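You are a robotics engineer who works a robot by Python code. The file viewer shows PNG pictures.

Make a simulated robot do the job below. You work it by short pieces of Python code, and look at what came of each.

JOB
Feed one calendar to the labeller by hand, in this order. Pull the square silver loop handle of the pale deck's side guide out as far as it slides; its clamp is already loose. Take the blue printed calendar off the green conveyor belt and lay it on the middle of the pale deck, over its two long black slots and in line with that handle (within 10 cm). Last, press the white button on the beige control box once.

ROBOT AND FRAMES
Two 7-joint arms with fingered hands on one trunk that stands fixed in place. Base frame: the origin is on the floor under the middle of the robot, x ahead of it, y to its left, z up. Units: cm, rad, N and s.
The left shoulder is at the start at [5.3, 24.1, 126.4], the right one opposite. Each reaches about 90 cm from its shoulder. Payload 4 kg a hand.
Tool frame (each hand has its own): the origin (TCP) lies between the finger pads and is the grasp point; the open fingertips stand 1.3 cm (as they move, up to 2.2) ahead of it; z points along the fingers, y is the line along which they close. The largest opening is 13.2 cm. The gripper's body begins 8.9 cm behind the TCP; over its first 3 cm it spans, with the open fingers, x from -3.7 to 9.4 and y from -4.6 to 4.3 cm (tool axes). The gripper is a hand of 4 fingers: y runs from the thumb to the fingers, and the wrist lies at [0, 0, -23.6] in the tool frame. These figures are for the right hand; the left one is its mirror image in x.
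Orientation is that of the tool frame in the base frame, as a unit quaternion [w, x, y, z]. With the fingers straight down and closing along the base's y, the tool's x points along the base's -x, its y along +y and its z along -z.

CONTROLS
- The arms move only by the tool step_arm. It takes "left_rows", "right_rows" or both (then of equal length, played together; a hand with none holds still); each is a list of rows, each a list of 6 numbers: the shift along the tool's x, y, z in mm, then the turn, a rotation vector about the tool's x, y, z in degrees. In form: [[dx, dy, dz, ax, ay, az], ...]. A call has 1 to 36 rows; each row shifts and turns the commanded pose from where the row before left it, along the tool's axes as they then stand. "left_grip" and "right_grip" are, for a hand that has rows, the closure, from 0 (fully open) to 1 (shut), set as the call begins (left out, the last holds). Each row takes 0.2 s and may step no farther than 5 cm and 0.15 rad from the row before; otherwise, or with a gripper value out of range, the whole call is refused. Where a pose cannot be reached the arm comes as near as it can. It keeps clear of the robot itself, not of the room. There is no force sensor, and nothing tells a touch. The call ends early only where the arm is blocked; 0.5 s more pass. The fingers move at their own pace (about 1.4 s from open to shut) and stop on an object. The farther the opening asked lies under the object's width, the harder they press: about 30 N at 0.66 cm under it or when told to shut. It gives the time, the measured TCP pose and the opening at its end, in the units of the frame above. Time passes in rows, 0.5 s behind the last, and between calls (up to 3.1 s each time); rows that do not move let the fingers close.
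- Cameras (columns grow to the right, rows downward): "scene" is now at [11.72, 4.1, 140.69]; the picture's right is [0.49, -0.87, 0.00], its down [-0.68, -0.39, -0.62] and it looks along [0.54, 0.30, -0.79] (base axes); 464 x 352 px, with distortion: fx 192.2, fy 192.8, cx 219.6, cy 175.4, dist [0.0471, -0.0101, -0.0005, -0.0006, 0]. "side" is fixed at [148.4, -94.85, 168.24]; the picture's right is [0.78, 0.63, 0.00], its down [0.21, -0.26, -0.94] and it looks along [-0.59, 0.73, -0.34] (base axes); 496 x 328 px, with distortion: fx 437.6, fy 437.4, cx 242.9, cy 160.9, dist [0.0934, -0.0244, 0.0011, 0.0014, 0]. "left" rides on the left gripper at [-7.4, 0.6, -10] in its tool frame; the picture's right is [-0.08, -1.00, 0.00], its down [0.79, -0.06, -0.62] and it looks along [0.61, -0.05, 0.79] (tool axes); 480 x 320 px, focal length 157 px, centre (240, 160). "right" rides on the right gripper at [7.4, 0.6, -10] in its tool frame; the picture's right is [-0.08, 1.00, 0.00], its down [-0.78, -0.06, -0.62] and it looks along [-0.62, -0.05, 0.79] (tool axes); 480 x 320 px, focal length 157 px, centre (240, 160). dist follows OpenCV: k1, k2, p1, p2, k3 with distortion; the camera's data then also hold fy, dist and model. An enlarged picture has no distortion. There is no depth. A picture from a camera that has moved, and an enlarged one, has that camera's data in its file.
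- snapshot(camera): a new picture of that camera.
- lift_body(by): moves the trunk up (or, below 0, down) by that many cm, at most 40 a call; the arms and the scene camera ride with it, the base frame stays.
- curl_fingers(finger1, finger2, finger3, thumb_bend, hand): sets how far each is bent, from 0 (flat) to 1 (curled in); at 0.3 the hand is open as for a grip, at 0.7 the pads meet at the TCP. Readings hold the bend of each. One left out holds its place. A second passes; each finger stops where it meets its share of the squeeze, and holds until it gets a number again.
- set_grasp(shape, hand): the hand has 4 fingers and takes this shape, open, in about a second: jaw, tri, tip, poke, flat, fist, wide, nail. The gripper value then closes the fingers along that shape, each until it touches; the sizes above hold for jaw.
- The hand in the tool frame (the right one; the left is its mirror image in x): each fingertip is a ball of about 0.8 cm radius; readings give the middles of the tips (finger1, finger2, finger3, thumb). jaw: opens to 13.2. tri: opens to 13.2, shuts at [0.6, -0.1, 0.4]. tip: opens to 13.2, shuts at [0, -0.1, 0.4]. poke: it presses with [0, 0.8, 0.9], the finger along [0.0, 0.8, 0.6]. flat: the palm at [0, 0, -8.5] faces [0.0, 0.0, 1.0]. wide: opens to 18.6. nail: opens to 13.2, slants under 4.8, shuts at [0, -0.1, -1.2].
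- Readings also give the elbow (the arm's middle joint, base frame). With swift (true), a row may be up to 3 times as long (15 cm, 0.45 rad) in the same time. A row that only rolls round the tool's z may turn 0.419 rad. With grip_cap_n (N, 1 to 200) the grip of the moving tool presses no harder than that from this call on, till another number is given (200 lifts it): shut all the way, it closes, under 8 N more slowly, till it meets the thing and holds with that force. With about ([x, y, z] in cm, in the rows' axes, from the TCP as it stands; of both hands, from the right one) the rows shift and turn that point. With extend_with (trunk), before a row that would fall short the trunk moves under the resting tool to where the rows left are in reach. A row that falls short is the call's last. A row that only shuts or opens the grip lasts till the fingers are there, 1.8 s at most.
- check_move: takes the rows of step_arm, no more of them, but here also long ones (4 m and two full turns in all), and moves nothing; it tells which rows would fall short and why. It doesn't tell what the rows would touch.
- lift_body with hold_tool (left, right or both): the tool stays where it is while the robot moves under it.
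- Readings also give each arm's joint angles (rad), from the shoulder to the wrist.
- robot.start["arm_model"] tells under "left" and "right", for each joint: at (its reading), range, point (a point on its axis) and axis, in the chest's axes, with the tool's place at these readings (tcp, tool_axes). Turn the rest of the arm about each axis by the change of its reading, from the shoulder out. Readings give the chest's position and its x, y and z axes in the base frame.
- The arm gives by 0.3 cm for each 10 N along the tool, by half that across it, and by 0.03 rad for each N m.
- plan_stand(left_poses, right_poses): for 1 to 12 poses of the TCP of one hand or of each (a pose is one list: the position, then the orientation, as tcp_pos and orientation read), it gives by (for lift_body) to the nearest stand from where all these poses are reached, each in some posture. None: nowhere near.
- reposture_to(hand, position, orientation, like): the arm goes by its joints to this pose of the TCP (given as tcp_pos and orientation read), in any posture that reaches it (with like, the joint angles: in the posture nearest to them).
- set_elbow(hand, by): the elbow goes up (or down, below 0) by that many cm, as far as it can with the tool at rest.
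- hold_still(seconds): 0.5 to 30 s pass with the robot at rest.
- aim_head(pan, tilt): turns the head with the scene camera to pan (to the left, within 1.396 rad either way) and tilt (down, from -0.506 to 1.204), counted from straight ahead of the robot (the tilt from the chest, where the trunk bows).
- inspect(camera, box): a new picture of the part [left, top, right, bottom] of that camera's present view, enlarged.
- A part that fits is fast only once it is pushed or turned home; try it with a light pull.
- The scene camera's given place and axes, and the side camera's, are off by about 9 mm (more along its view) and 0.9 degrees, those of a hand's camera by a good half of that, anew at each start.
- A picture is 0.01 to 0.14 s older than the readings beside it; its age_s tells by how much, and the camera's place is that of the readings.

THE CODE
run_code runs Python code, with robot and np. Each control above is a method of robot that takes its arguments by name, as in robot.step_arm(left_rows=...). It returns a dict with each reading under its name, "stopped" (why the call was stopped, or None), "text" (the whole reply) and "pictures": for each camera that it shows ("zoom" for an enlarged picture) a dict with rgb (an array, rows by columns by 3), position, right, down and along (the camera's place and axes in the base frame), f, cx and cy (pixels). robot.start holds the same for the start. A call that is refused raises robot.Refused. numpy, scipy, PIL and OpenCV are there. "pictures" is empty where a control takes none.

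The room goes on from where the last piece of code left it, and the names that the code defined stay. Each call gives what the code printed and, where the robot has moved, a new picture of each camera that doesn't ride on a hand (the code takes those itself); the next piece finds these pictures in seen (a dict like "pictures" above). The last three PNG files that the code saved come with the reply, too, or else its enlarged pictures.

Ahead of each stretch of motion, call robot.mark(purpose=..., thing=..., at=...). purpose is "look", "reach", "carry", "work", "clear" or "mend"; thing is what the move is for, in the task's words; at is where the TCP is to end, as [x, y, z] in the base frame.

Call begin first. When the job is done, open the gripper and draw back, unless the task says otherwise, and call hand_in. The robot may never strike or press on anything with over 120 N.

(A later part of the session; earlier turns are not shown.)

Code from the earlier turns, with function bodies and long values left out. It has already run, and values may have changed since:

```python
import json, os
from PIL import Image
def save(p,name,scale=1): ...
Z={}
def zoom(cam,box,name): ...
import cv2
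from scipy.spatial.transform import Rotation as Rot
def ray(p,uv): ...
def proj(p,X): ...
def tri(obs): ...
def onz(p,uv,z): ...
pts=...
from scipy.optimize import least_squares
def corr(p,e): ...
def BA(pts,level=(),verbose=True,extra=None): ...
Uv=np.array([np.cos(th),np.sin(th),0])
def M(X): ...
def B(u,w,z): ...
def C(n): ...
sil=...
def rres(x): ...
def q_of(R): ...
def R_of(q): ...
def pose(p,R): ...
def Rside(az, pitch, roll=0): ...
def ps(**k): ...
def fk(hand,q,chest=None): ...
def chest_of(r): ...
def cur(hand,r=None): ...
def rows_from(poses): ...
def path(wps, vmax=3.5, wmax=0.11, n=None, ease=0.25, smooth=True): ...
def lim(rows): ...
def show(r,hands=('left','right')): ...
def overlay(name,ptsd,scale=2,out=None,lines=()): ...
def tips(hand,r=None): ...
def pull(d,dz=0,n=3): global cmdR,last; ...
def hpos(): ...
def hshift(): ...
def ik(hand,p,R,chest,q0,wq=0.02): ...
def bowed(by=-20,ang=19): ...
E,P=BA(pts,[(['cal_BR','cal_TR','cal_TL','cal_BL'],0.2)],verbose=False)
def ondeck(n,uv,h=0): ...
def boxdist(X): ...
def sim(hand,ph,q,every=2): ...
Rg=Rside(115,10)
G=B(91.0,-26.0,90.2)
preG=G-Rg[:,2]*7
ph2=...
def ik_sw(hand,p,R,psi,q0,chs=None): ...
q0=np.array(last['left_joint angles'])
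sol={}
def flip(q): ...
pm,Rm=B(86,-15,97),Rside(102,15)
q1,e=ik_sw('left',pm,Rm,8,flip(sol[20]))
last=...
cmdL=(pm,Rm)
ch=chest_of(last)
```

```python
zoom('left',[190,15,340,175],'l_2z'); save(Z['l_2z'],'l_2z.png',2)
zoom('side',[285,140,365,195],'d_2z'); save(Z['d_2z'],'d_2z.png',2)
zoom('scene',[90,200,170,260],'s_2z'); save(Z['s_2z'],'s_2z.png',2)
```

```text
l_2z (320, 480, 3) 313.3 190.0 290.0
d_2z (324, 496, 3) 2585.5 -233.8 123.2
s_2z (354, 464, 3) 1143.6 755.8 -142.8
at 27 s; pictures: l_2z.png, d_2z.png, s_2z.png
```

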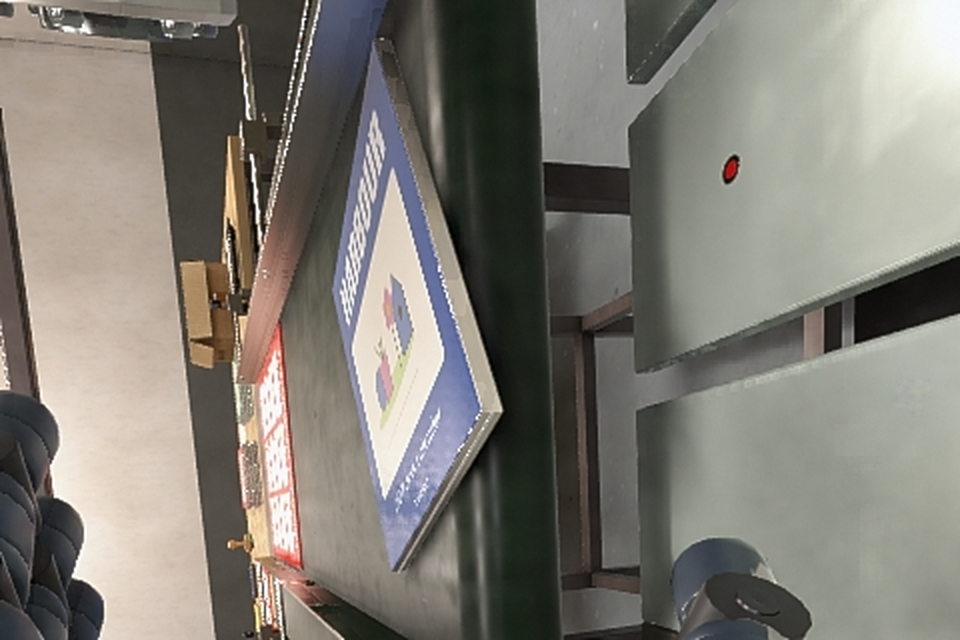

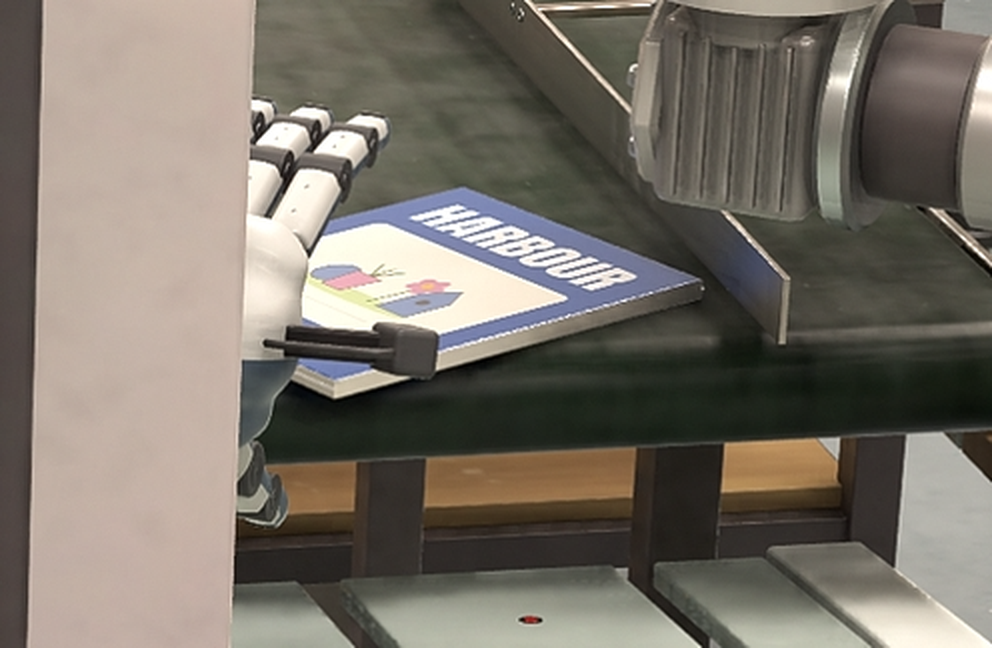

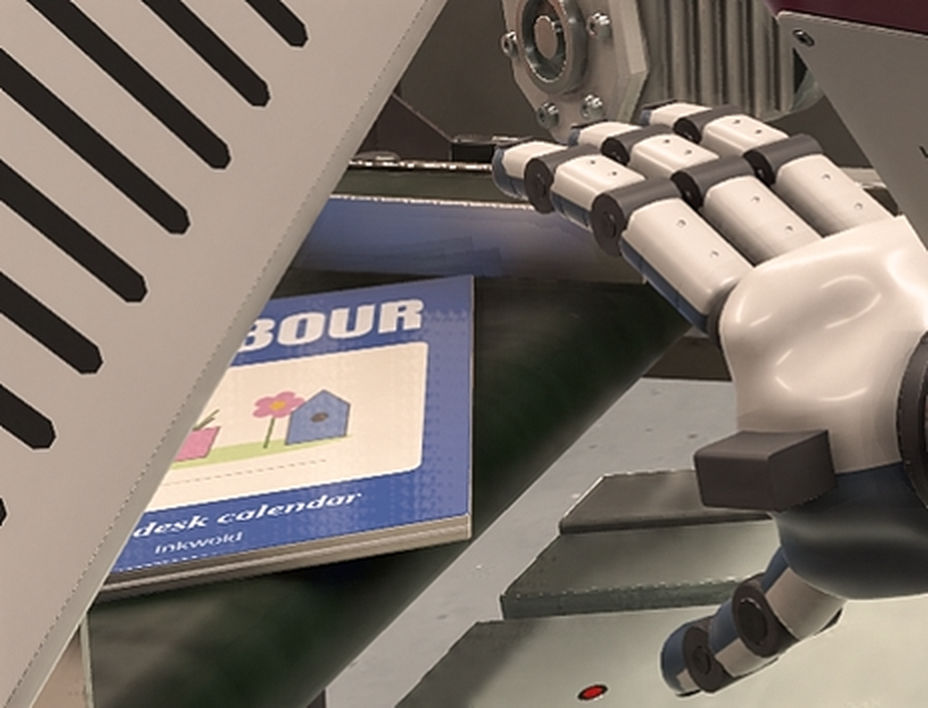

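```python
h=lambda u,v:(u/2-.25,v/2-.25)
pts['cal_BR']+=[('l_2z',h(485,408)),('s_2z',h(469,514))]
pts['cal_BL']+=[('l_2z',h(393,571))]
pts['cal_TR']+=[('l_2z',h(375,41)),('s_2z',h(472,276))]
pts['cal_TL']+=[('l_2z',h(332,293))]
pts['reddot']+=[('l_2z',h(731,169)),('s_2z',h(593,692))]
pts['cal_BRb']=[('l_2z',h(502,410)),('s_2z',h(470,538)),('d_2z',h(335,399)),('s_corner',h(681,346)),('l_corner',h(387,151))]
E,P=BA(pts,[(['cal_BR','cal_TR','cal_TL','cal_BL'],0.1)],verbose=False)
print(np.c_[E[:,:3],np.degrees(E[:,3:])])
for k in P:
    if k[:2] in('ca','wh','re'): print(k,M(P[k]),[np.round(proj(C(n),P[k])-uv,1).tolist() for n,uv in pts[k]])
sil+=[('l_2z',h(540,20)),('l_2z',h(549,310)),('l_2z',h(562,630)),('s_2z',h(640,375)),('s_2z',h(325,692)),('l_1z',(60,115)),('l_1z',(250,245))]
ztop=P['cal_BRb'][2]
def rres(x):
    w0,z0,r,yaw=x; out=[]
    a=np.array([np.cos(yaw),np.sin(yaw),0])
    for n,uv in sil:
        o,d=ray(C(n),uv); o=M(o); d=M(d)
        nn=np.cross(a,d); nn/=np.linalg.norm(nn)
        out.append(abs((o-np.array([90,w0,z0]))@nn)-r)
    out.append((z0+r-ztop)*3.0)
    return np.array(out)
s=least_squares(rres,[-28,87,2.5,0],loss='soft_l1',f_scale=0.1); print(s.x,s.fun); roller=s.x
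```

```text
[[ 0.24  0.26  0.47  0.34  0.3  -0.99]
 [-0.09 -0.26  0.15  0.07 -0.47  0.58]
 [-0.09 -0.12 -1.02 -0.46  0.25 -0.08]
 [-0.17 -0.03 -0.48 -0.34  0.1   0.42]]
cal_BR [ 90.27 -23.27  90.56] [[-0.2, 0.3], [-0.7, 0.3], [-0.1, 1.5], [-0.0, 2.3], [-0.2, -0.1], [0.1, 1.5], [0.3, -0.0]]
cal_TR [108.89 -33.06  90.58] [[0.0, 0.3], [-2.3, 1.5], [0.0, -0.1], [-0.1, -1.1]]
cal_TL [102.09 -46.33  90.64] [[-0.1, 0.3], [0.4, 0.3], [3.0, -0.3], [0.2, -1.8]]
cal_BL [ 83.32 -36.69  90.6 ] [[0.0, 1.6], [0.6, -0.4], [-1.2, 0.2], [-0.2, 0.4]]
reddot [ 99.56 -24.2   78.86] [[0.5, 0.4], [0.6, 0.1], [0.1, 1.0], [0.7, 0.3], [-0.2, -0.6], [-0.6, -0.4]]
white [ 49.23  32.5  119.84] [[0.1, 0.3], [0.8, 1.0], [1.3, 0.5], [0.2, -0.5]]
reddot2 [99.52 -8.64 80.82] [[0.4, 0.0], [0.4, -0.4], [0.2, -0.0]]
cal_BRb [ 90.32 -23.38  89.8 ] [[0.6, -0.3], [-1.0, -1.1], [-1.5, 0.3], [-0.5, -0.7], [0.5, -0.2]]
[-28.83  87.39   2.41  -0.01] [-0.07  0.01 -0.01 -0.05  0.07  0.   -0.05 -0.02 -0.11 -0.01 -0.06 -0.07  0.12  0.18  0.18  0.21  0.07  0.02 -0.05  0.13 -0.11 -0.22 -0.  ]
at 27 s; pictures: none, as the robot has not moved
```

```python
def ballover(name,tp,scale=2,out=None,both=True):
    p=Z[name]; im=cv2.resize(np.ascontiguousarray(p['rgb']),None,fx=scale,fy=scale,interpolation=cv2.INTER_CUBIC)
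    im=np.clip(255*(im/255.)**0.7,0,255).astype(np.uint8)
    for cam,col in ([(p,(0,255,0))] if both else [])+[(C(name),(255,0,0))]:
        for k,X in tp.items():
            d=X-cam['position']; L=np.linalg.norm(d); d/=L; a=np.cross(d,[0.3,0.2,1]); a/=np.linalg.norm(a); b=np.cross(d,a)
            pp=np.array([(proj(cam,X+0.8*(np.cos(t)*a+np.sin(t)*b))+0.5)*scale-0.5 for t in np.linspace(0,2*np.pi,40)])
            cv2.polylines(im,[np.round(pp).astype(np.int32)],True,col,1)
    Image.fromarray(im).save(out or name+'_b.png')
zoom('left',[110,100,200,180],'l_tipF'); zoom('left',[290,135,380,195],'l_tipT')
ballover('l_tipF',tips('left')); ballover('l_tipT',tips('left')); ballover('s_2z',tips('left'))
os.remove('l_tipF.png'); os.remove('l_tipT.png')
```

```text
l_tipF (320, 480, 3) 626.6 580.0 240.0
l_tipT (320, 480, 3) 835.5 -266.7 133.3
at 27 s; pictures: l_tipF_b.png, l_tipT_b.png, s_2z_b.png
```

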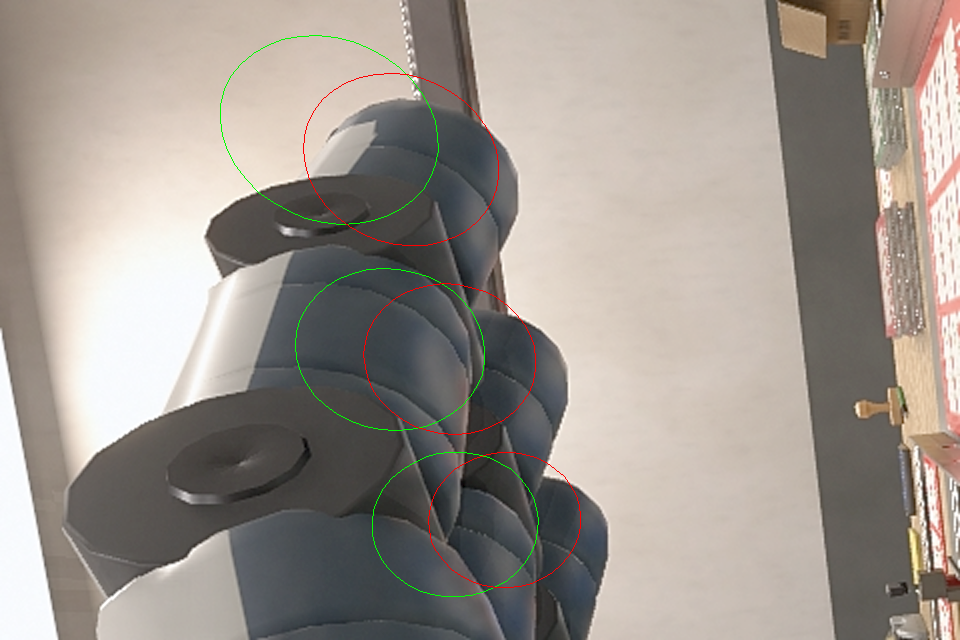

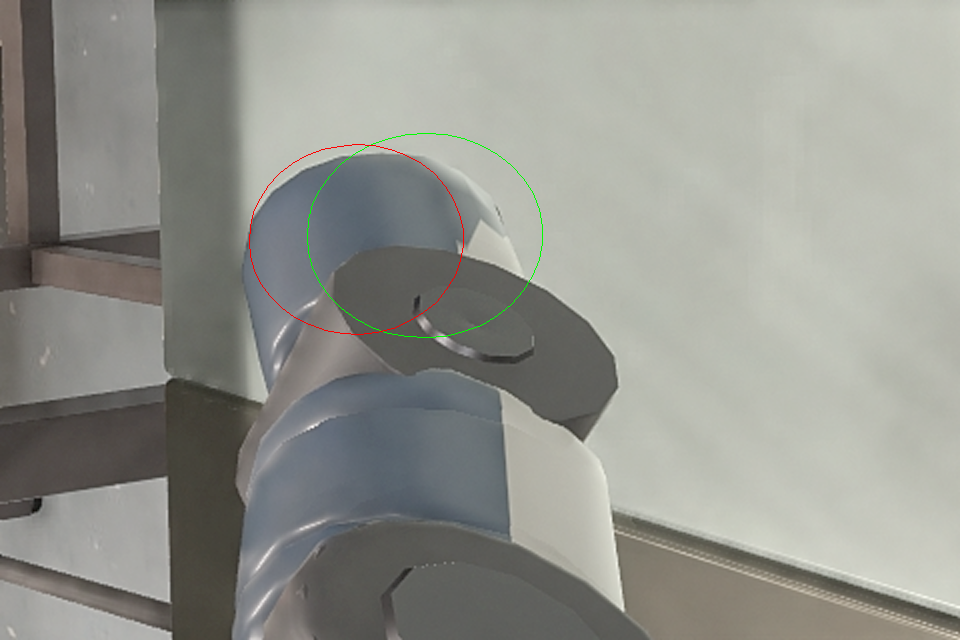

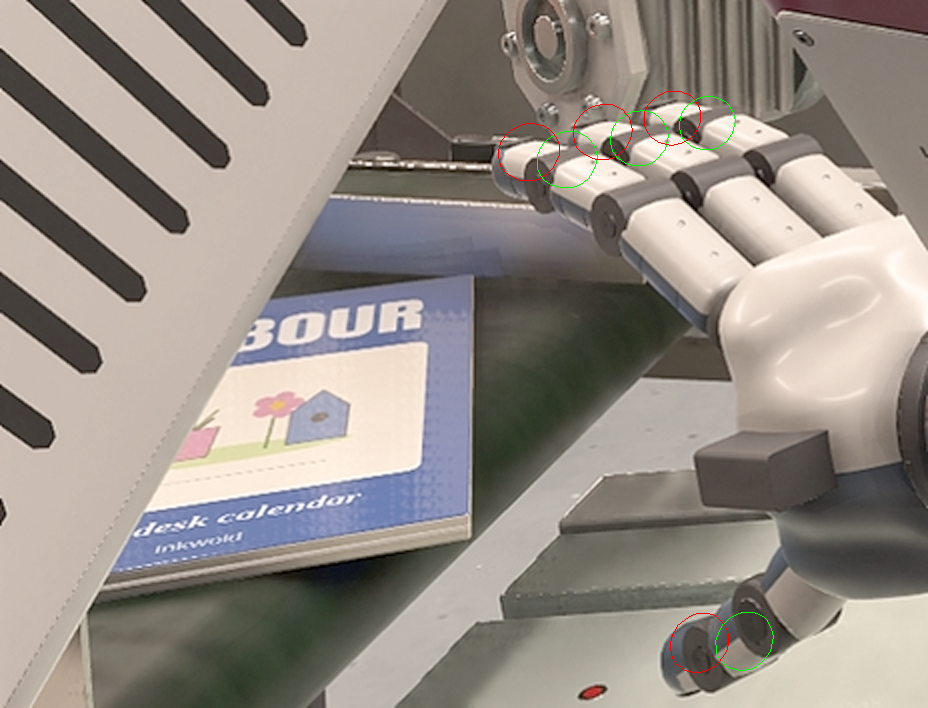

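```python
def calframe():
    c=[P[k] for k in('cal_BR','cal_TR','cal_TL','cal_BL')]
    L=(c[1]-c[0])+(c[2]-c[3]); S=(c[3]-c[0])+(c[2]-c[1]); 
    return np.linalg.norm(L)/2,np.linalg.norm(S)/2,np.degrees(np.arctan2(L[1],L[0])),np.degrees(np.arctan2(S[1],S[0]))
print(calframe())
azg=116.0
Rg=Rside(azg,8); fw=np.array([np.cos(np.radians(azg)),np.sin(np.radians(azg)),0])
corner=P['cal_BR'].copy(); corner[2]=90.18
G=corner+fw*2.2+[0,0,0.3]
print('G',M(G),'thumb',M(G+Rg@[0,-1.3,0.4]),'thumb open',M(G+Rg@[0,-2.7,0.4]))
preG=G-fw*5
ph=path([cmdL,(G-fw*8.2+[0,0,1.6],Rside(112,10)),(preG,Rg)],vmax=1.7,wmax=0.08)
q=sim('left',ph,np.array(last['left_joint angles']),2)
rows=rows_from(ph); print(lim(rows))
robot.mark(purpose='reach',thing='blue printed calendar',at=[float(a) for a in G])
last=robot.step_arm(left_rows=rows,left_grip=0.73); cmdL=(preG,Rg)
show(last,['left'])
zoom('left',[165,70,315,190],'l_3z'); ballover('l_3z',{**tips('left'),'c':P['cal_BR']},both=False)
zoom('side',[285,140,365,195],'d_3z'); save(Z['d_3z'],'d_3z.png',2)
zoom('scene',[90,205,170,265],'s_3z'); save(Z['s_3z'],'s_3z.png',2); os.remove('l_3z.png')
```

```text
(np.float64(21.069602821011937), np.float64(15.016489230422295), np.float64(72.2597083799779), np.float64(162.03666761188992))
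G [ 90.98 -25.35  90.48] thumb [ 91.05 -25.55  89.14] thumb open [ 90.99 -25.37  87.75]
[ 86. -15.  97.] [ 2.91  0.47 -0.36  1.77  1.36  1.25 -0.62] 0.0 el [ 54.55  -2.83 127.61] wr [ 73.63   4.19 103.11] box 20.8
[ 86.75 -15.56  95.34] [ 2.82  0.48 -0.34  1.69  1.39  1.28 -0.61] 0.0 el [ 56.12  -1.96 125.44] wr [ 75.33   4.38 100.86] box 20.9
[ 87.92 -16.83  92.88] [ 2.68  0.52 -0.31  1.54  1.45  1.32 -0.62] 0.0 el [ 58.29  -1.02 121.69] wr [78.17  4.22 97.39] box 21.8
[ 88.87 -18.99  91.19] [ 2.58  0.55 -0.3   1.41  1.49  1.34 -0.64] 0.0 el [ 59.75  -1.14 118.63] wr [80.58  2.83 94.89] box 23.4
[ 89.37 -20.62  90.48] [ 2.53  0.58 -0.3   1.35  1.5   1.35 -0.66] 0.0 el [ 60.4   -1.58 117.11] wr [81.82  1.54 93.77] box 24.6
(8, np.float64(1.5409194317691797), np.float64(0.048620733426480676))
t 29.0 stopped None
left tcp [48.86, 77.6, 90.51] M [ 89.35 -20.63  90.51] q [-0.149, -0.17, 0.736, 0.638] open 3.74 
  joints [2.534, 0.581, -0.298, 1.351, 1.503, 1.349, -0.663] elbow [41.78, 43.87, 117.35] 
  tips [[-2.28, 2.55, 0.53], [0.06, 2.51, 0.51], [2.27, 2.5, 0.53], [0.03, -2.98, 0.24]] [0.6, 0.6, 0.6, 0.58]
chest [14.06, -0.03, 106.46] [[0.9056, 0.0, -0.424], [0.0, 1.0, 0.0], [0.424, 0.0, 0.9056]] [-7.5, 27.6]
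l_3z (320, 480, 3) 417.7 240.0 240.0
d_3z (324, 496, 3) 2585.5 -233.8 123.2
s_3z (354, 464, 3) 1142.5 755.0 -171.6
at 29 s; pictures: scene, side, l_3z_b.png, d_3z.png, s_3z.png
```

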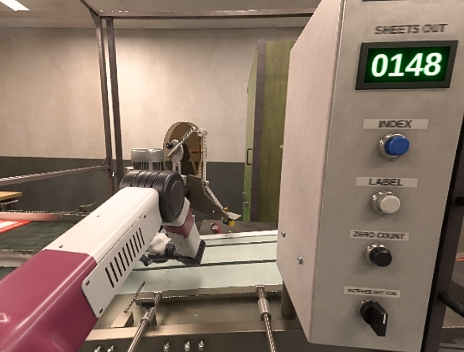

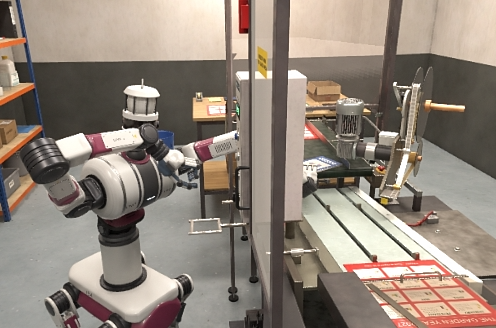

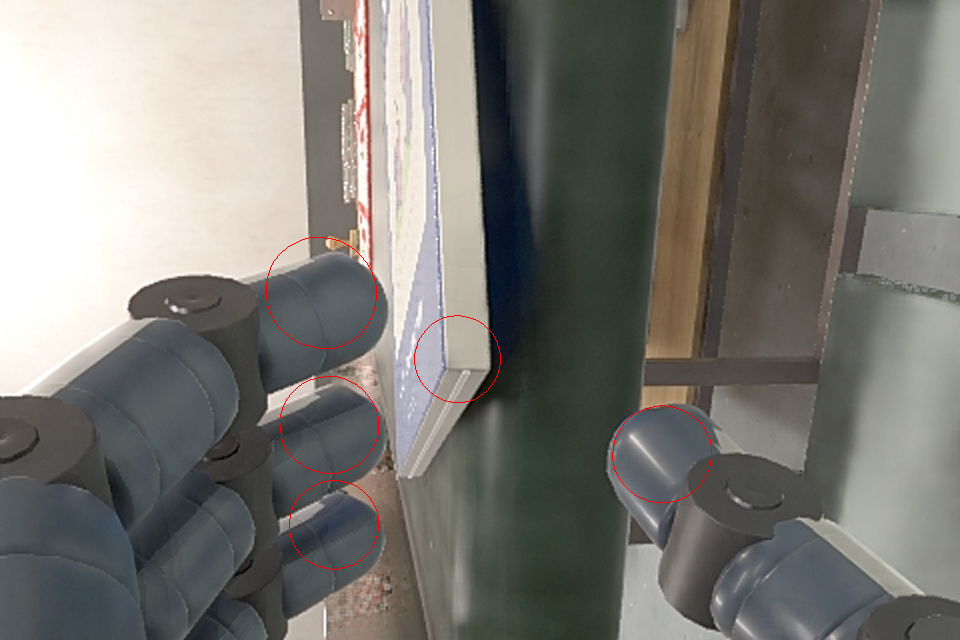

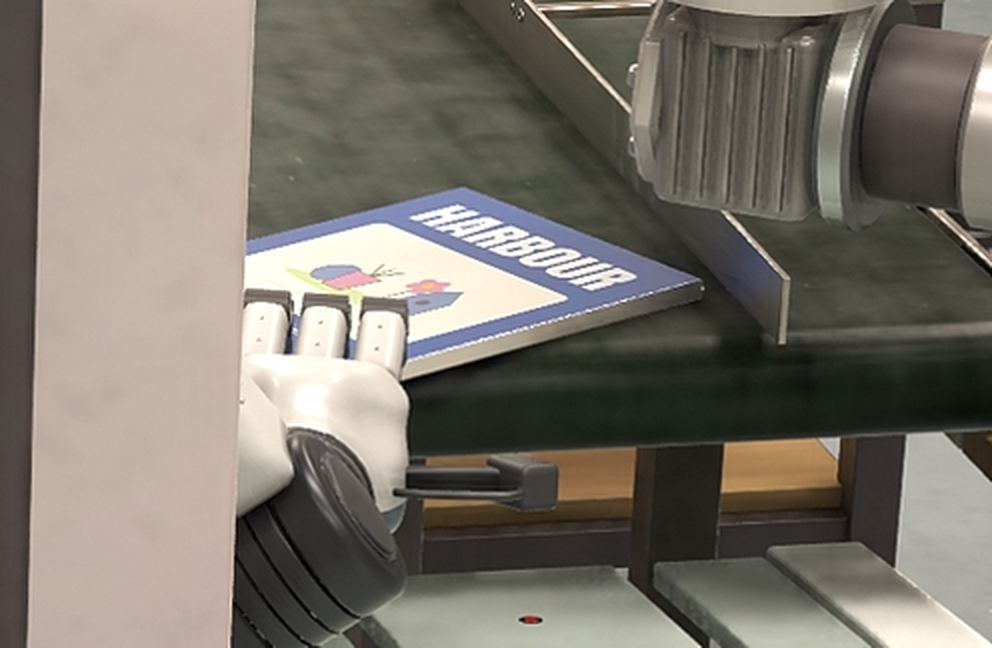

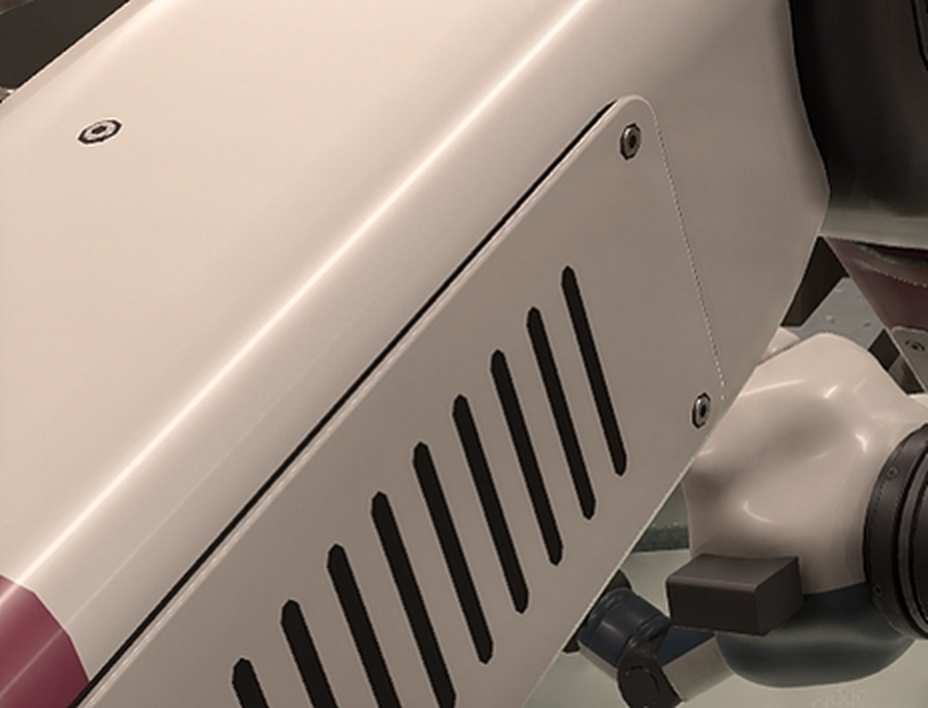

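```python
pts['cal_BR']+=[('l_3z',h(446,369))]; pts['cal_BRb']+=[('l_3z',h(489,371))]; pts['cal_BL']+=[('l_3z',h(398,477))]
E,P=BA(pts,[(['cal_BR','cal_TR','cal_TL','cal_BL'],0.1)],verbose=False)
print(np.c_[E[:,:3],np.degrees(E[:,3:])])
for k in P:
    if k[:2] in('ca','wh','re'): print(k,M(P[k]))
ztop=P['cal_BRb'][2]; sil+=[('l_3z',h(672,20)),('l_3z',h(645,350)),('l_3z',h(626,620))]
s=least_squares(rres,[-28,87,2.5,0],loss='soft_l1',f_scale=0.1); print(s.x); roller=s.x
corner=(P['cal_BR']+P['cal_BRb'])/2
G=corner+fw*2.4+[0,0,0.2]
for t in ([0,-2.0,0.3],[0,-1.3,0.37]):
    m=M(G+Rg@t); print('thumb',m,'gap to roller',np.hypot(m[1]-roller[0],m[2]-roller[1])-roller[2]-0.9)
print('G',M(G))
```

```text
[[ 0.29  0.25  0.42  0.29  0.39 -0.96]
 [-0.13 -0.26  0.13  0.06 -0.48  0.66]
 [ 0.06 -0.12 -0.98 -0.44  0.25  0.  ]
 [-0.23  0.11 -0.43 -0.23  0.03  0.42]]
cal_BR [ 90.13 -23.05  90.6 ]
cal_TR [108.71 -32.79  90.56]
cal_TL [101.98 -46.09  90.61]
cal_BL [ 83.22 -36.47  90.6 ]
reddot [ 99.41 -23.98  78.88]
white [ 49.24  32.67 119.8 ]
reddot2 [99.34 -8.44 80.82]
cal_BRb [ 90.13 -23.11  89.84]
[-28.69  87.37   2.46  -0.  ]
thumb [ 90.91 -25.37  88.39] gap to roller 0.10887043397989282
thumb [ 90.96 -25.53  89.08] gap to roller 0.22787536769411287
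G [ 90.9  -25.35  90.42]
at 29 s; pictures: none, as the robot has not moved
```

```python
G=corner+fw*2.45; G[2]=90.62
rows=rows_from(path([cmdL,(G,Rg)],n=6))
robot.mark(purpose='reach',thing='blue printed calendar',at=[float(a) for a in G])
last=robot.step_arm(left_rows=rows,left_grip=0.83,grip_cap_n=200); cmdL=(G,Rg)
show(last,['left']); print(M(G))
zoom('left',[165,70,315,190],'l_4z'); save(Z['l_4z'],'l_4z.png',2)
if np.linalg.norm(cur('left')[0]-G)<0.45 and not last['stopped']:
    last=robot.step_arm(left_rows=[[0]*6],left_grip=1.0)
    show(last,['left'])
    zoom('left',[165,70,315,190],'l_5z'); save(Z['l_5z'],'l_5z.png',2)
zoom('side',[285,140,365,195],'d_5z'); save(Z['d_5z'],'d_5z.png',2)
```

```text
t 30.6 stopped None
left tcp [46.61, 82.11, 90.56] M [ 90.93 -25.42  90.56] q [-0.148, -0.169, 0.737, 0.638] open 2.18 
  joints [2.538, 0.656, -0.349, 1.292, 1.452, 1.279, -0.696] elbow [40.42, 45.98, 116.54] 
  tips [[-2.29, 1.9, 0.56], [0.02, 1.94, 0.52], [2.32, 1.92, 0.43], [0.01, -2.01, 0.32]] [0.63, 0.63, 0.63, 0.63]
chest [14.07, -0.03, 106.46] [[0.9056, 0.0, -0.4242], [0.0, 1.0, 0.0], [0.4242, 0.0, 0.9056]] [-7.5, 27.6]
[ 90.92 -25.4   90.62]
l_4z (320, 480, 3) 417.7 240.0 240.0
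t 32.0 stopped None
left tcp [46.57, 82.16, 90.59] M [ 90.94 -25.48  90.59] q [-0.148, -0.169, 0.735, 0.639] open 0.55 
  joints [2.536, 0.656, -0.351, 1.292, 1.45, 1.279, -0.693] elbow [40.29, 45.91, 116.34] 
  tips [[-2.28, 0.85, 0.54], [0.05, 0.89, 0.58], [2.27, 0.89, 0.61], [0.02, -1.21, 0.3]] [0.7, 0.7, 0.7, 0.68]
chest [14.06, -0.03, 106.46] [[0.9056, 0.0, -0.4241], [0.0, 1.0, 0.0], [0.4241, 0.0, 0.9056]] [-7.5, 27.6]
l_5z (320, 480, 3) 417.7 240.0 240.0
d_5z (324, 496, 3) 2585.5 -233.8 123.2
at 32 s; pictures: scene, side, l_4z.png, l_5z.png, d_5z.png
```

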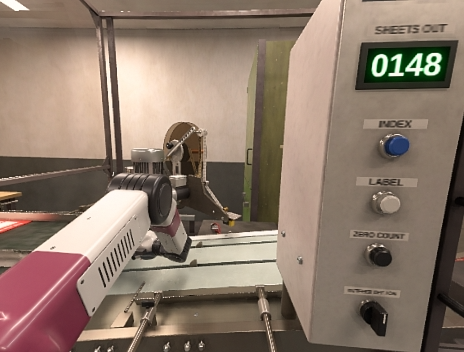

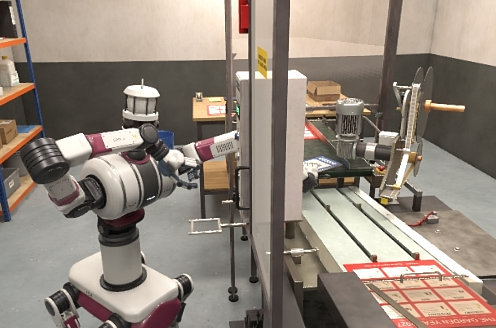

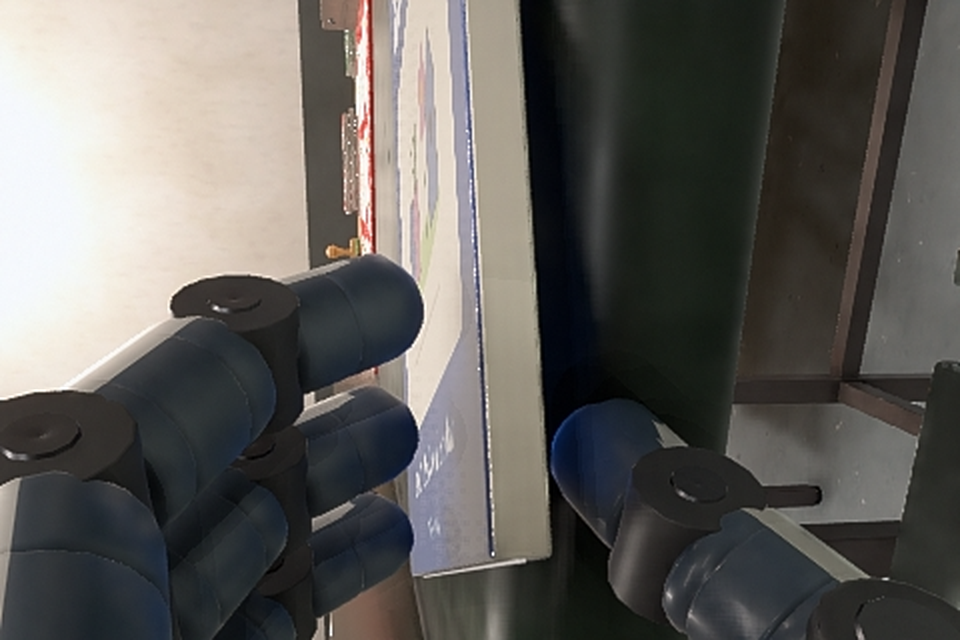

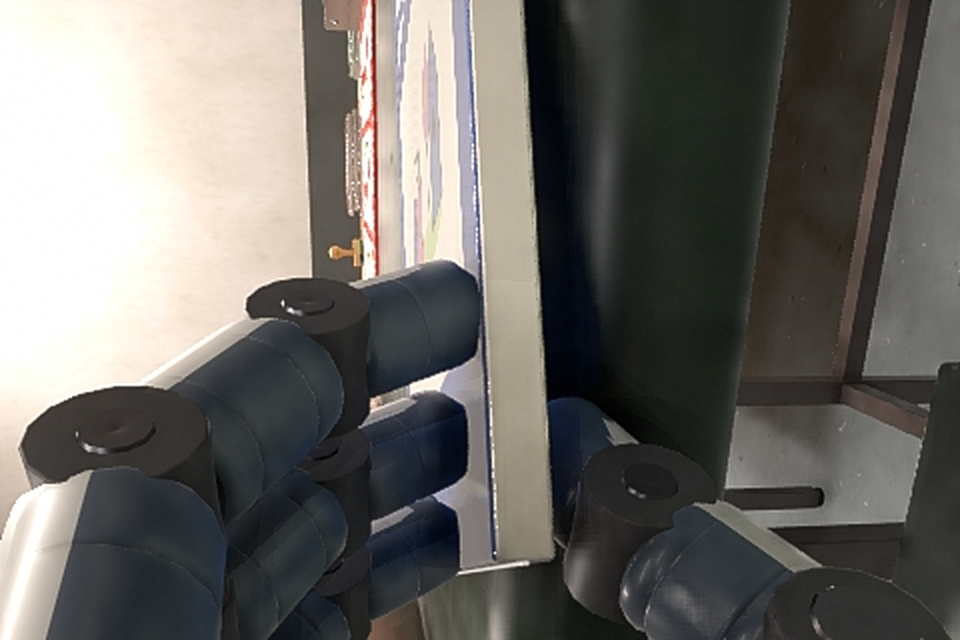

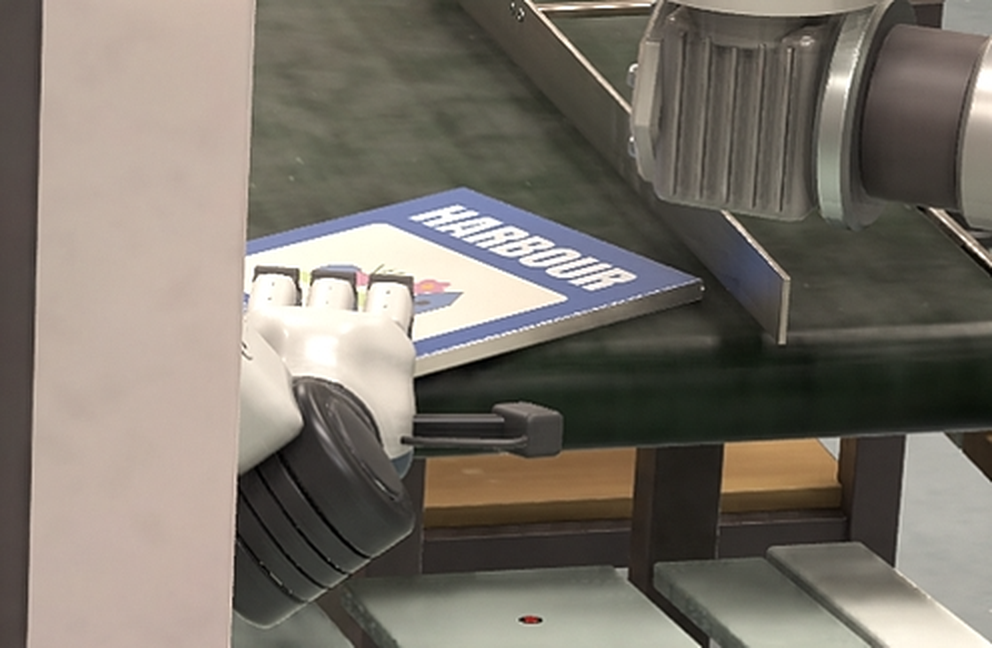

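```python
L1=G-fw*2.0+[0,0,3.2]; R1=Rside(azg,5)
robot.mark(purpose='carry',thing='blue printed calendar',at=[float(a) for a in B(93.4,13,87)])
rows=rows_from(path([cmdL,(G-fw*0.5+[0,0,1.5],Rside(azg,6.5)),(L1,R1)],n=6))
last=robot.step_arm(left_rows=rows); cmdL=(L1,R1)
show(last,['left'])
zoom('left',[165,70,315,190],'l_6z'); save(Z['l_6z'],'l_6z.png',2)
Z['l_6']=robot.snapshot(camera='left')['pictures']['left']; save(Z['l_6'],'l_6.png',2)
zoom('side',[285,140,365,195],'d_6z'); save(Z['d_6z'],'d_6z.png',2)
```

```text
t 33.7 stopped None
left tcp [47.42, 80.3, 93.75] M [ 90.23 -23.56  93.75] q [-0.15, -0.167, 0.72, 0.657] open 0.61 
  joints [2.592, 0.6, -0.374, 1.349, 1.449, 1.335, -0.684] elbow [40.56, 44.47, 118.24] 
  tips [[-2.28, 0.85, 0.54], [0.05, 0.89, 0.58], [2.27, 0.89, 0.61], [-0.01, -1.14, 0.17]] [0.69, 0.69, 0.69, 0.68]
chest [14.07, -0.02, 106.46] [[0.9056, -0.0001, -0.4241], [0.0, 1.0, -0.0001], [0.4241, 0.0001, 0.9056]] [-7.5, 27.6]
l_6z (320, 480, 3) 417.7 240.0 240.0
d_6z (324, 496, 3) 2585.5 -233.8 123.2
at 34 s; pictures: scene, side, l_6z.png, l_6.png, d_6z.png
```

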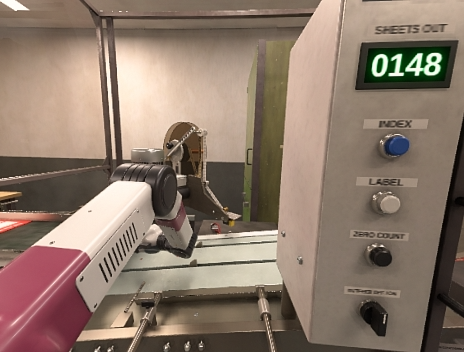

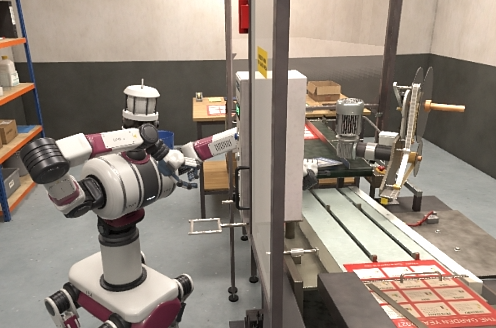

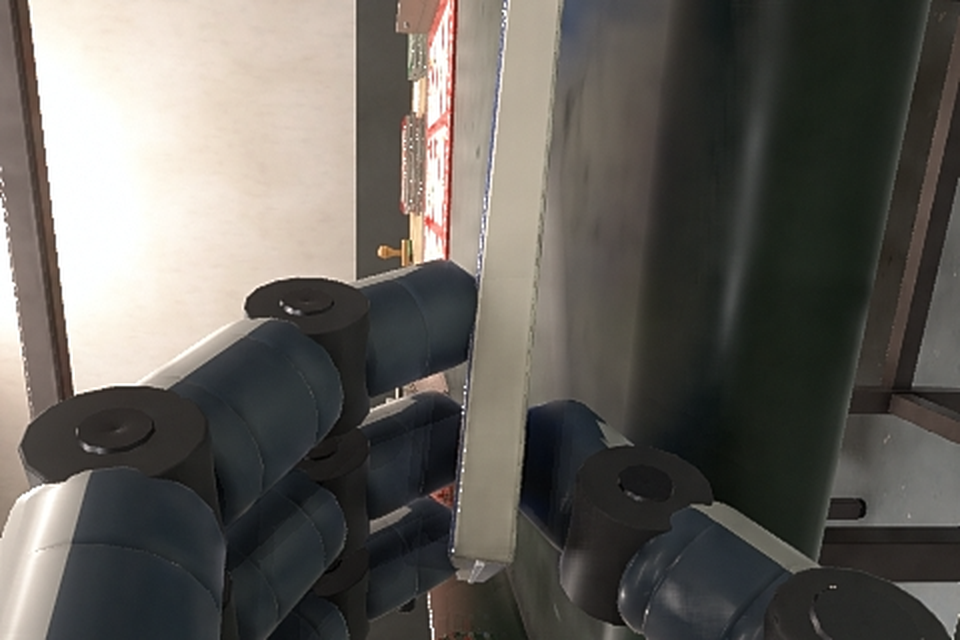

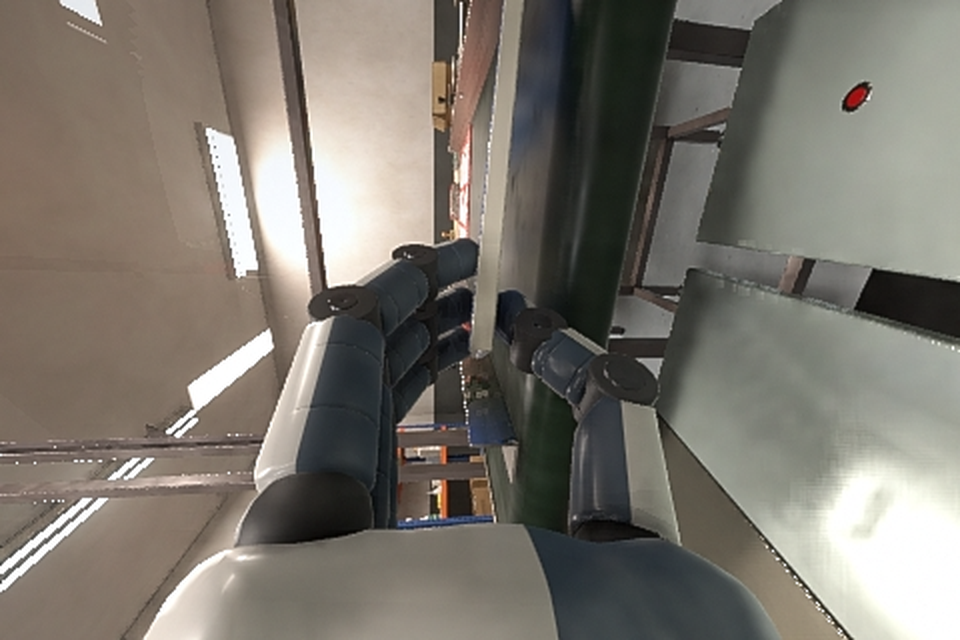

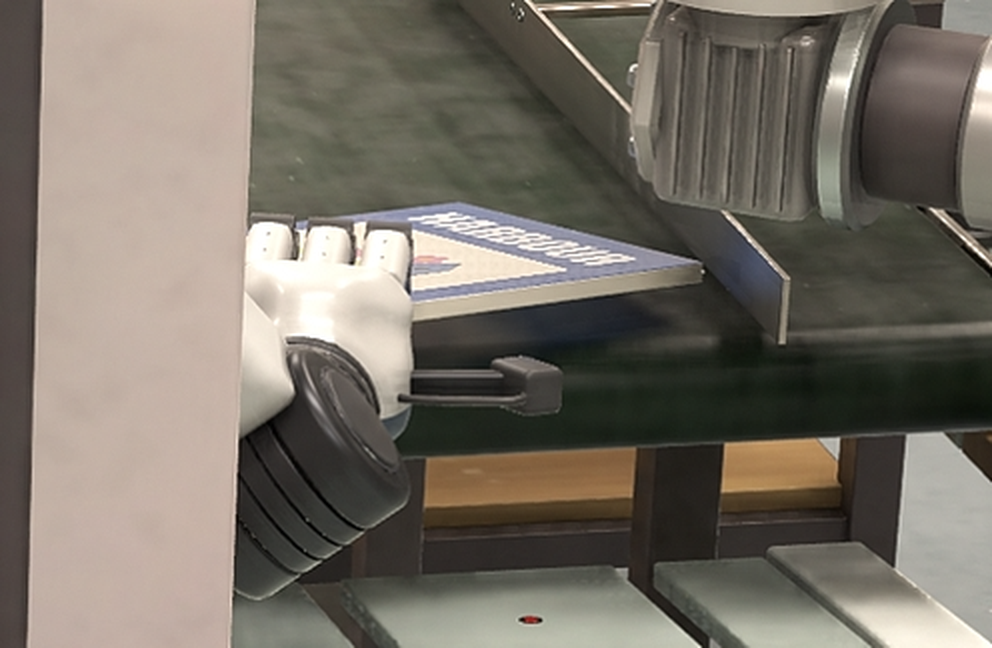

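```python
L2=G-fw*4.5+[0,0,7.5]; R2=Rside(azg-2,-2)
ph=path([cmdL,(L2,R2)],n=6); q=sim('left',ph,np.array(last['left_joint angles']),6)
last=robot.step_arm(left_rows=rows_from(ph)); cmdL=(L2,R2)
show(last,['left'])
zoom('left',[165,70,315,190],'l_7z'); save(Z['l_7z'],'l_7z.png',2)
Z['l_7']=robot.snapshot(camera='left')['pictures']['left']; save(Z['l_7'],'l_7.png',2)
zoom('side',[285,135,365,190],'d_7z'); save(Z['d_7z'],'d_7z.png',2)
```

```text
[ 90.27 -23.5   93.82] [ 2.58  0.6  -0.37  1.34  1.45  1.34 -0.69] 0.0 el [ 60.11  -2.85 118.27] wr [82.68 -1.22 95.88] box 26.8
[ 89.47 -21.14  98.12] [ 2.62  0.51 -0.41  1.43  1.42  1.41 -0.65] 0.0 el [ 58.98  -0.54 120.16] wr [81.08  0.94 97.29] box 24.4
t 35.4 stopped None
left tcp [48.64, 78.17, 98.07] M [ 89.59 -21.19  98.07] q [-0.151, -0.145, 0.679, 0.703] open 0.63 
  joints [2.62, 0.513, -0.412, 1.422, 1.417, 1.41, -0.649] elbow [41.65, 42.13, 119.95] 
  tips [[-2.33, 0.99, 0.63], [-0.01, 0.99, 0.59], [2.3, 1.13, 0.6], [0.04, -1.02, 0.05]] [0.69, 0.68, 0.68, 0.68]
chest [14.1, -0.02, 106.32] [[0.9055, -0.0001, -0.4244], [0.0, 1.0, -0.0003], [0.4244, 0.0003, 0.9055]] [-7.5, 27.6]
l_7z (320, 480, 3) 417.7 240.0 240.0
d_7z (324, 496, 3) 2581.7 -233.1 152.7
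at 35 s; pictures: scene, side, l_7z.png, l_7.png, d_7z.png
```

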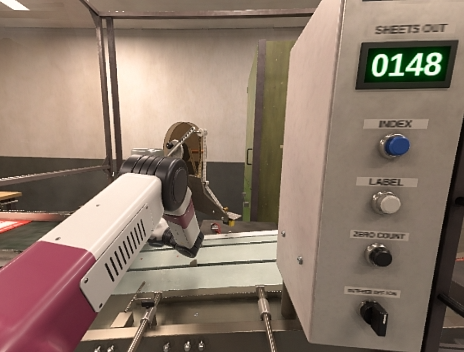

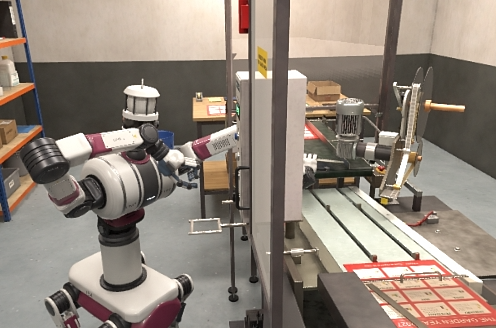

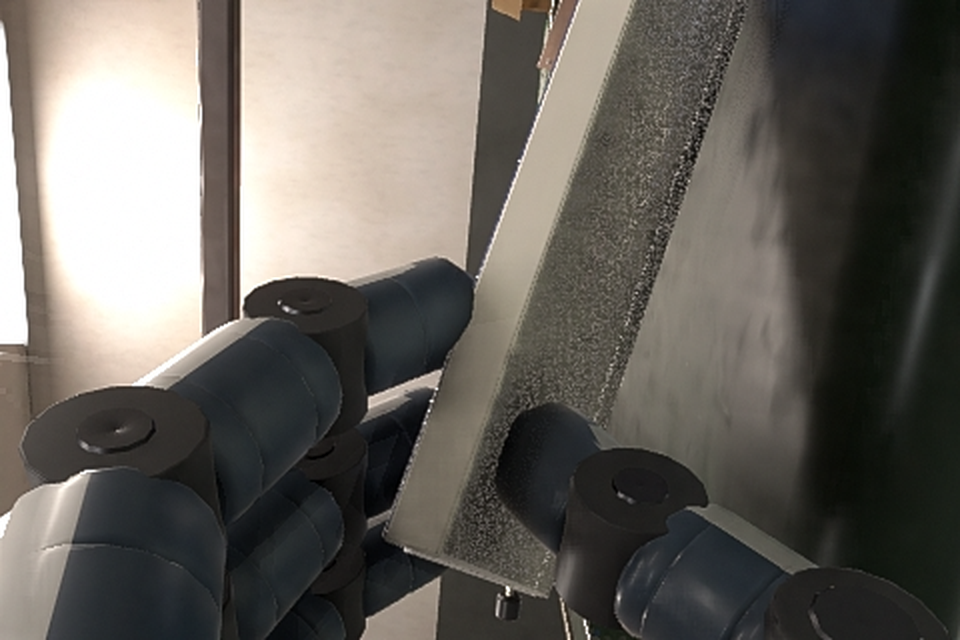

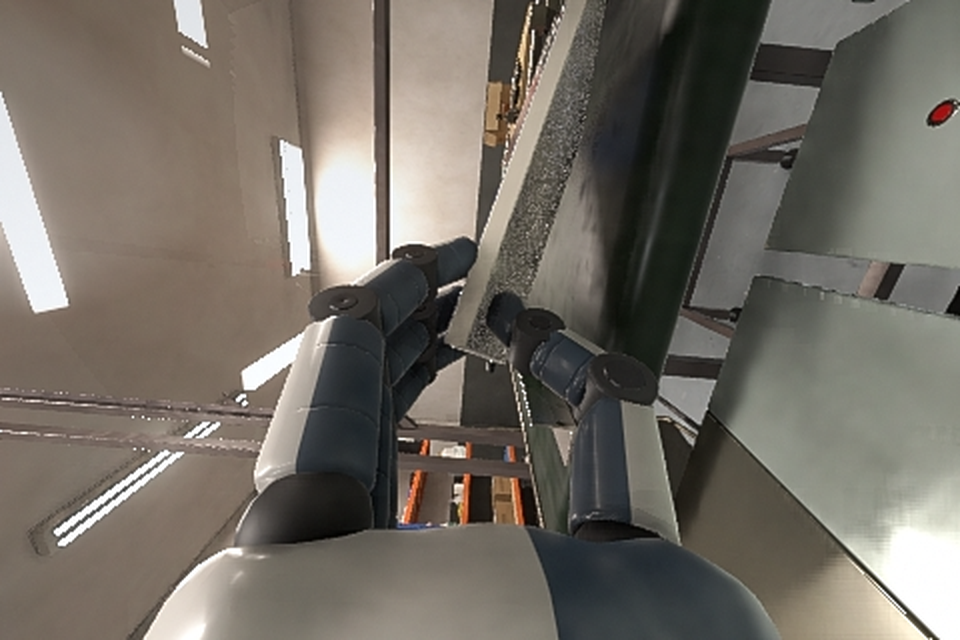

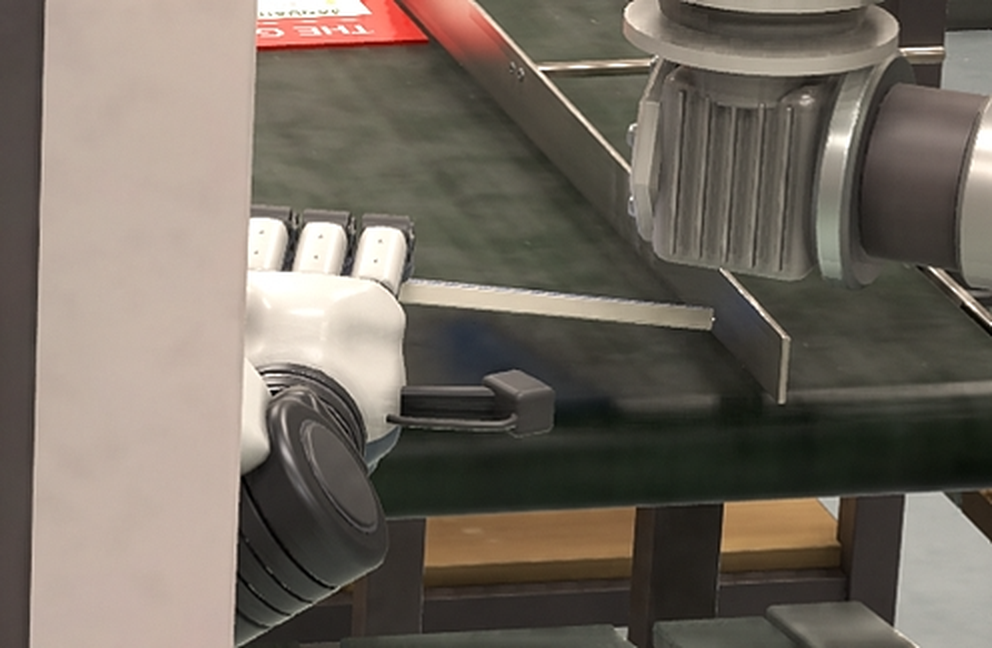

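```python
CL,CW,CT=21.0,15.0,0.8
cc={'BR':(0,0),'TR':(CL,0),'TL':(CL,CW),'BL':(0,CW)}
def cpt(x,k):
    a,b=cc[k[:2]]; return x[:3]+Rot.from_rotvec(x[3:]).apply([a,b,-CT if k.endswith('b') else 0])
def fitcal(x0,pobs,lobs,extra=None):
    def f(x):
        r=[]
        for n,k,uv in pobs: r+=list((proj(C(n),cpt(x,k))-uv)/max(1.5,Z[n]['f']/600))
        for n,k1,k2,uv in lobs:
            o,d=ray(C(n),uv); nn=np.cross(cpt(x,k1)-o,cpt(x,k2)-o); nn/=np.linalg.norm(nn); r.append(d@nn*Z[n]['f']/max(1.5,Z[n]['f']/600))
        if extra: r+=list(extra(x))
        return np.array(r)
    s=least_squares(f,x0); x=s.x
    print('res',s.fun)
    for k in cc: print(k,M(cpt(x,k)))
    R=Rot.from_rotvec(x[3:]).as_matrix(); print('tilt',np.degrees(np.arccos(R[2,2])),'az long',np.degrees(np.arctan2(R[1,0],R[0,0])))
    return x
x0=np.r_[P['cal_BR']+[2,-4,8],0,0,np.radians(72.2)]
xc=fitcal(x0,[('l_7z','BR',h(384,538)),('l_7z','BRb',h(441,563)),('l_7z','BLb',h(552,597)),('d_7z','TR',h(712,311)),('d_7z','TRb',h(712,330))],
 [('l_7z','BR','TR',h(578,0)),('l_7z','BRb','TRb',h(633,0)),('l_7z','BLb','TLb',h(746,0)),('l_7z','BLb','TLb',h(617,405)),('d_7z','BRb','TRb',h(402,303))])
Rc=Rot.from_rotvec(xc[3:]).as_matrix()
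for k,t in tips('left').items(): print(k,Rc.T@(t-xc[:3]))
```

```text
res [ 0.6   1.1  -0.39 -1.03 -0.09  0.23  0.65 -0.39  0.45 -0.4   0.21 -0.11 -0.69  0.56  0.1 ]
BR [ 88.87 -18.97  99.34]
TR [107.53 -27.1   94.18]
TL [100.94 -40.16  90.9 ]
BL [ 82.27 -32.04  96.06]
tilt 19.21879148341855 az long 68.32176427581645
t0 [3.59 0.39 0.75]
t1 [1.95 2.03 0.7 ]
t2 [0.31 3.66 0.8 ]
t3 [ 2.1   2.2  -1.37]
at 35 s; pictures: none, as the robot has not moved
```

```python
def calpts(p,az,tilt,d=2.85):
    # calendar corners for a pinch at p (d from the corner along its bisector), heading az, sloping down by tilt
    R=Rside(az,tilt); f=R[:,2]; l=R[:,0]; s=np.sqrt(.5)
    return {k:p+f*((a+b)*s-d)+l*((b-a)*s) for k,(a,b) in cc.items()}
def pinch_for(TL,az,tilt,d=2.85):
    return TL-calpts(np.zeros(3),az,tilt,d)['TL']
c0=calpts(cmdL[0],114,19.2); print({k:M(v) for k,v in c0.items()})
TL0=c0['TL']
wps=[cmdL]
for az,tilt,pit,du in [(104,21,-1,0.2),(95,28,3,0.6),(89,39,9,1.2)]:
    p=pinch_for(TL0-du*Uv,az,tilt); wps.append((p,Rside(az,pit)))
    print(M(p),{k:M(v) for k,v in calpts(p,az,tilt).items()})
ph=path(wps,vmax=1.6,wmax=0.06); print(lim(rows_from(ph)))
q=sim('left',ph,np.array(last['left_joint angles']),3)
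print(robot.check_move(left_rows=rows_from(ph))['text'])
```

```text
{'BR': array([ 88.51, -18.62,  99.06]), 'TR': array([107.37, -26.46,  94.17]), 'TL': array([101.01, -39.59,  90.69]), 'BL': array([ 82.15, -31.75,  95.57])}
[ 86.36 -23.63  98.79] {'BR': array([ 85.  , -21.35,  99.81]), 'TR': array([104.85, -25.65,  94.49]), 'TL': array([100.81, -39.59,  90.69]), 'BL': array([ 80.96, -35.28,  96.01])}
[ 84.38 -26.97 101.3 ] {'BR': array([ 82.77, -25.04, 102.64]), 'TR': array([102.57, -25.6 ,  95.67]), 'TL': array([100.41, -39.59,  90.69]), 'BL': array([ 80.61, -39.02,  97.66])}
[ 84.26 -30.38 104.91] {'BR': array([ 82.67, -28.84, 106.71]), 'TR': array([101.3 , -26.24,  97.36]), 'TL': array([ 99.81, -39.59,  90.69]), 'BL': array([ 81.19, -42.19, 100.03])}
(12, np.float64(1.5462114647267484), np.float64(0.05597527388932406))
[ 89.47 -21.14  98.12] [ 2.62  0.51 -0.41  1.43  1.41  1.41 -0.65] 0.0 el [ 58.99  -0.58 120.16] wr [81.08  0.94 97.29] box 24.5
[ 87.64 -22.46  98.33] [ 2.72  0.5  -0.48  1.63  1.29  1.35 -0.51] 0.0 el [ 57.66  -1.52 122.94] wr [77.1  -1.32 97.73] box 26.1
[ 85.09 -25.36  99.93] [ 2.92  0.48 -0.64  1.9   1.03  1.24 -0.34] 0.0 el [ 54.77  -4.22 127.5 ] wr [ 71.34  -6.14 100.39] box 28.9
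[ 84.14 -28.6  102.94] [ 2.97  0.32 -0.91  2.02  0.83  0.91 -0.14] 0.0 el [ 51.56  -1.35 130.54] wr [ 68.23 -11.29 105.32] box 26.1
[ 84.26 -30.38 104.91] [ 2.97  0.26 -1.05  2.02  0.66  0.72  0.  ] 0.0 el [ 50.34   0.05 131.35] wr [ 67.53 -14.11 108.6 ] box 24.7
every row is in reach
left fingertips at the last pose, as now bent (base frame): [[40.7, 81.7, 105.8], [38.4, 81.7, 105.8], [36.1, 81.8, 105.9], [38.4, 80.9, 103.9]]
at 35 s; pictures: scene, side
```

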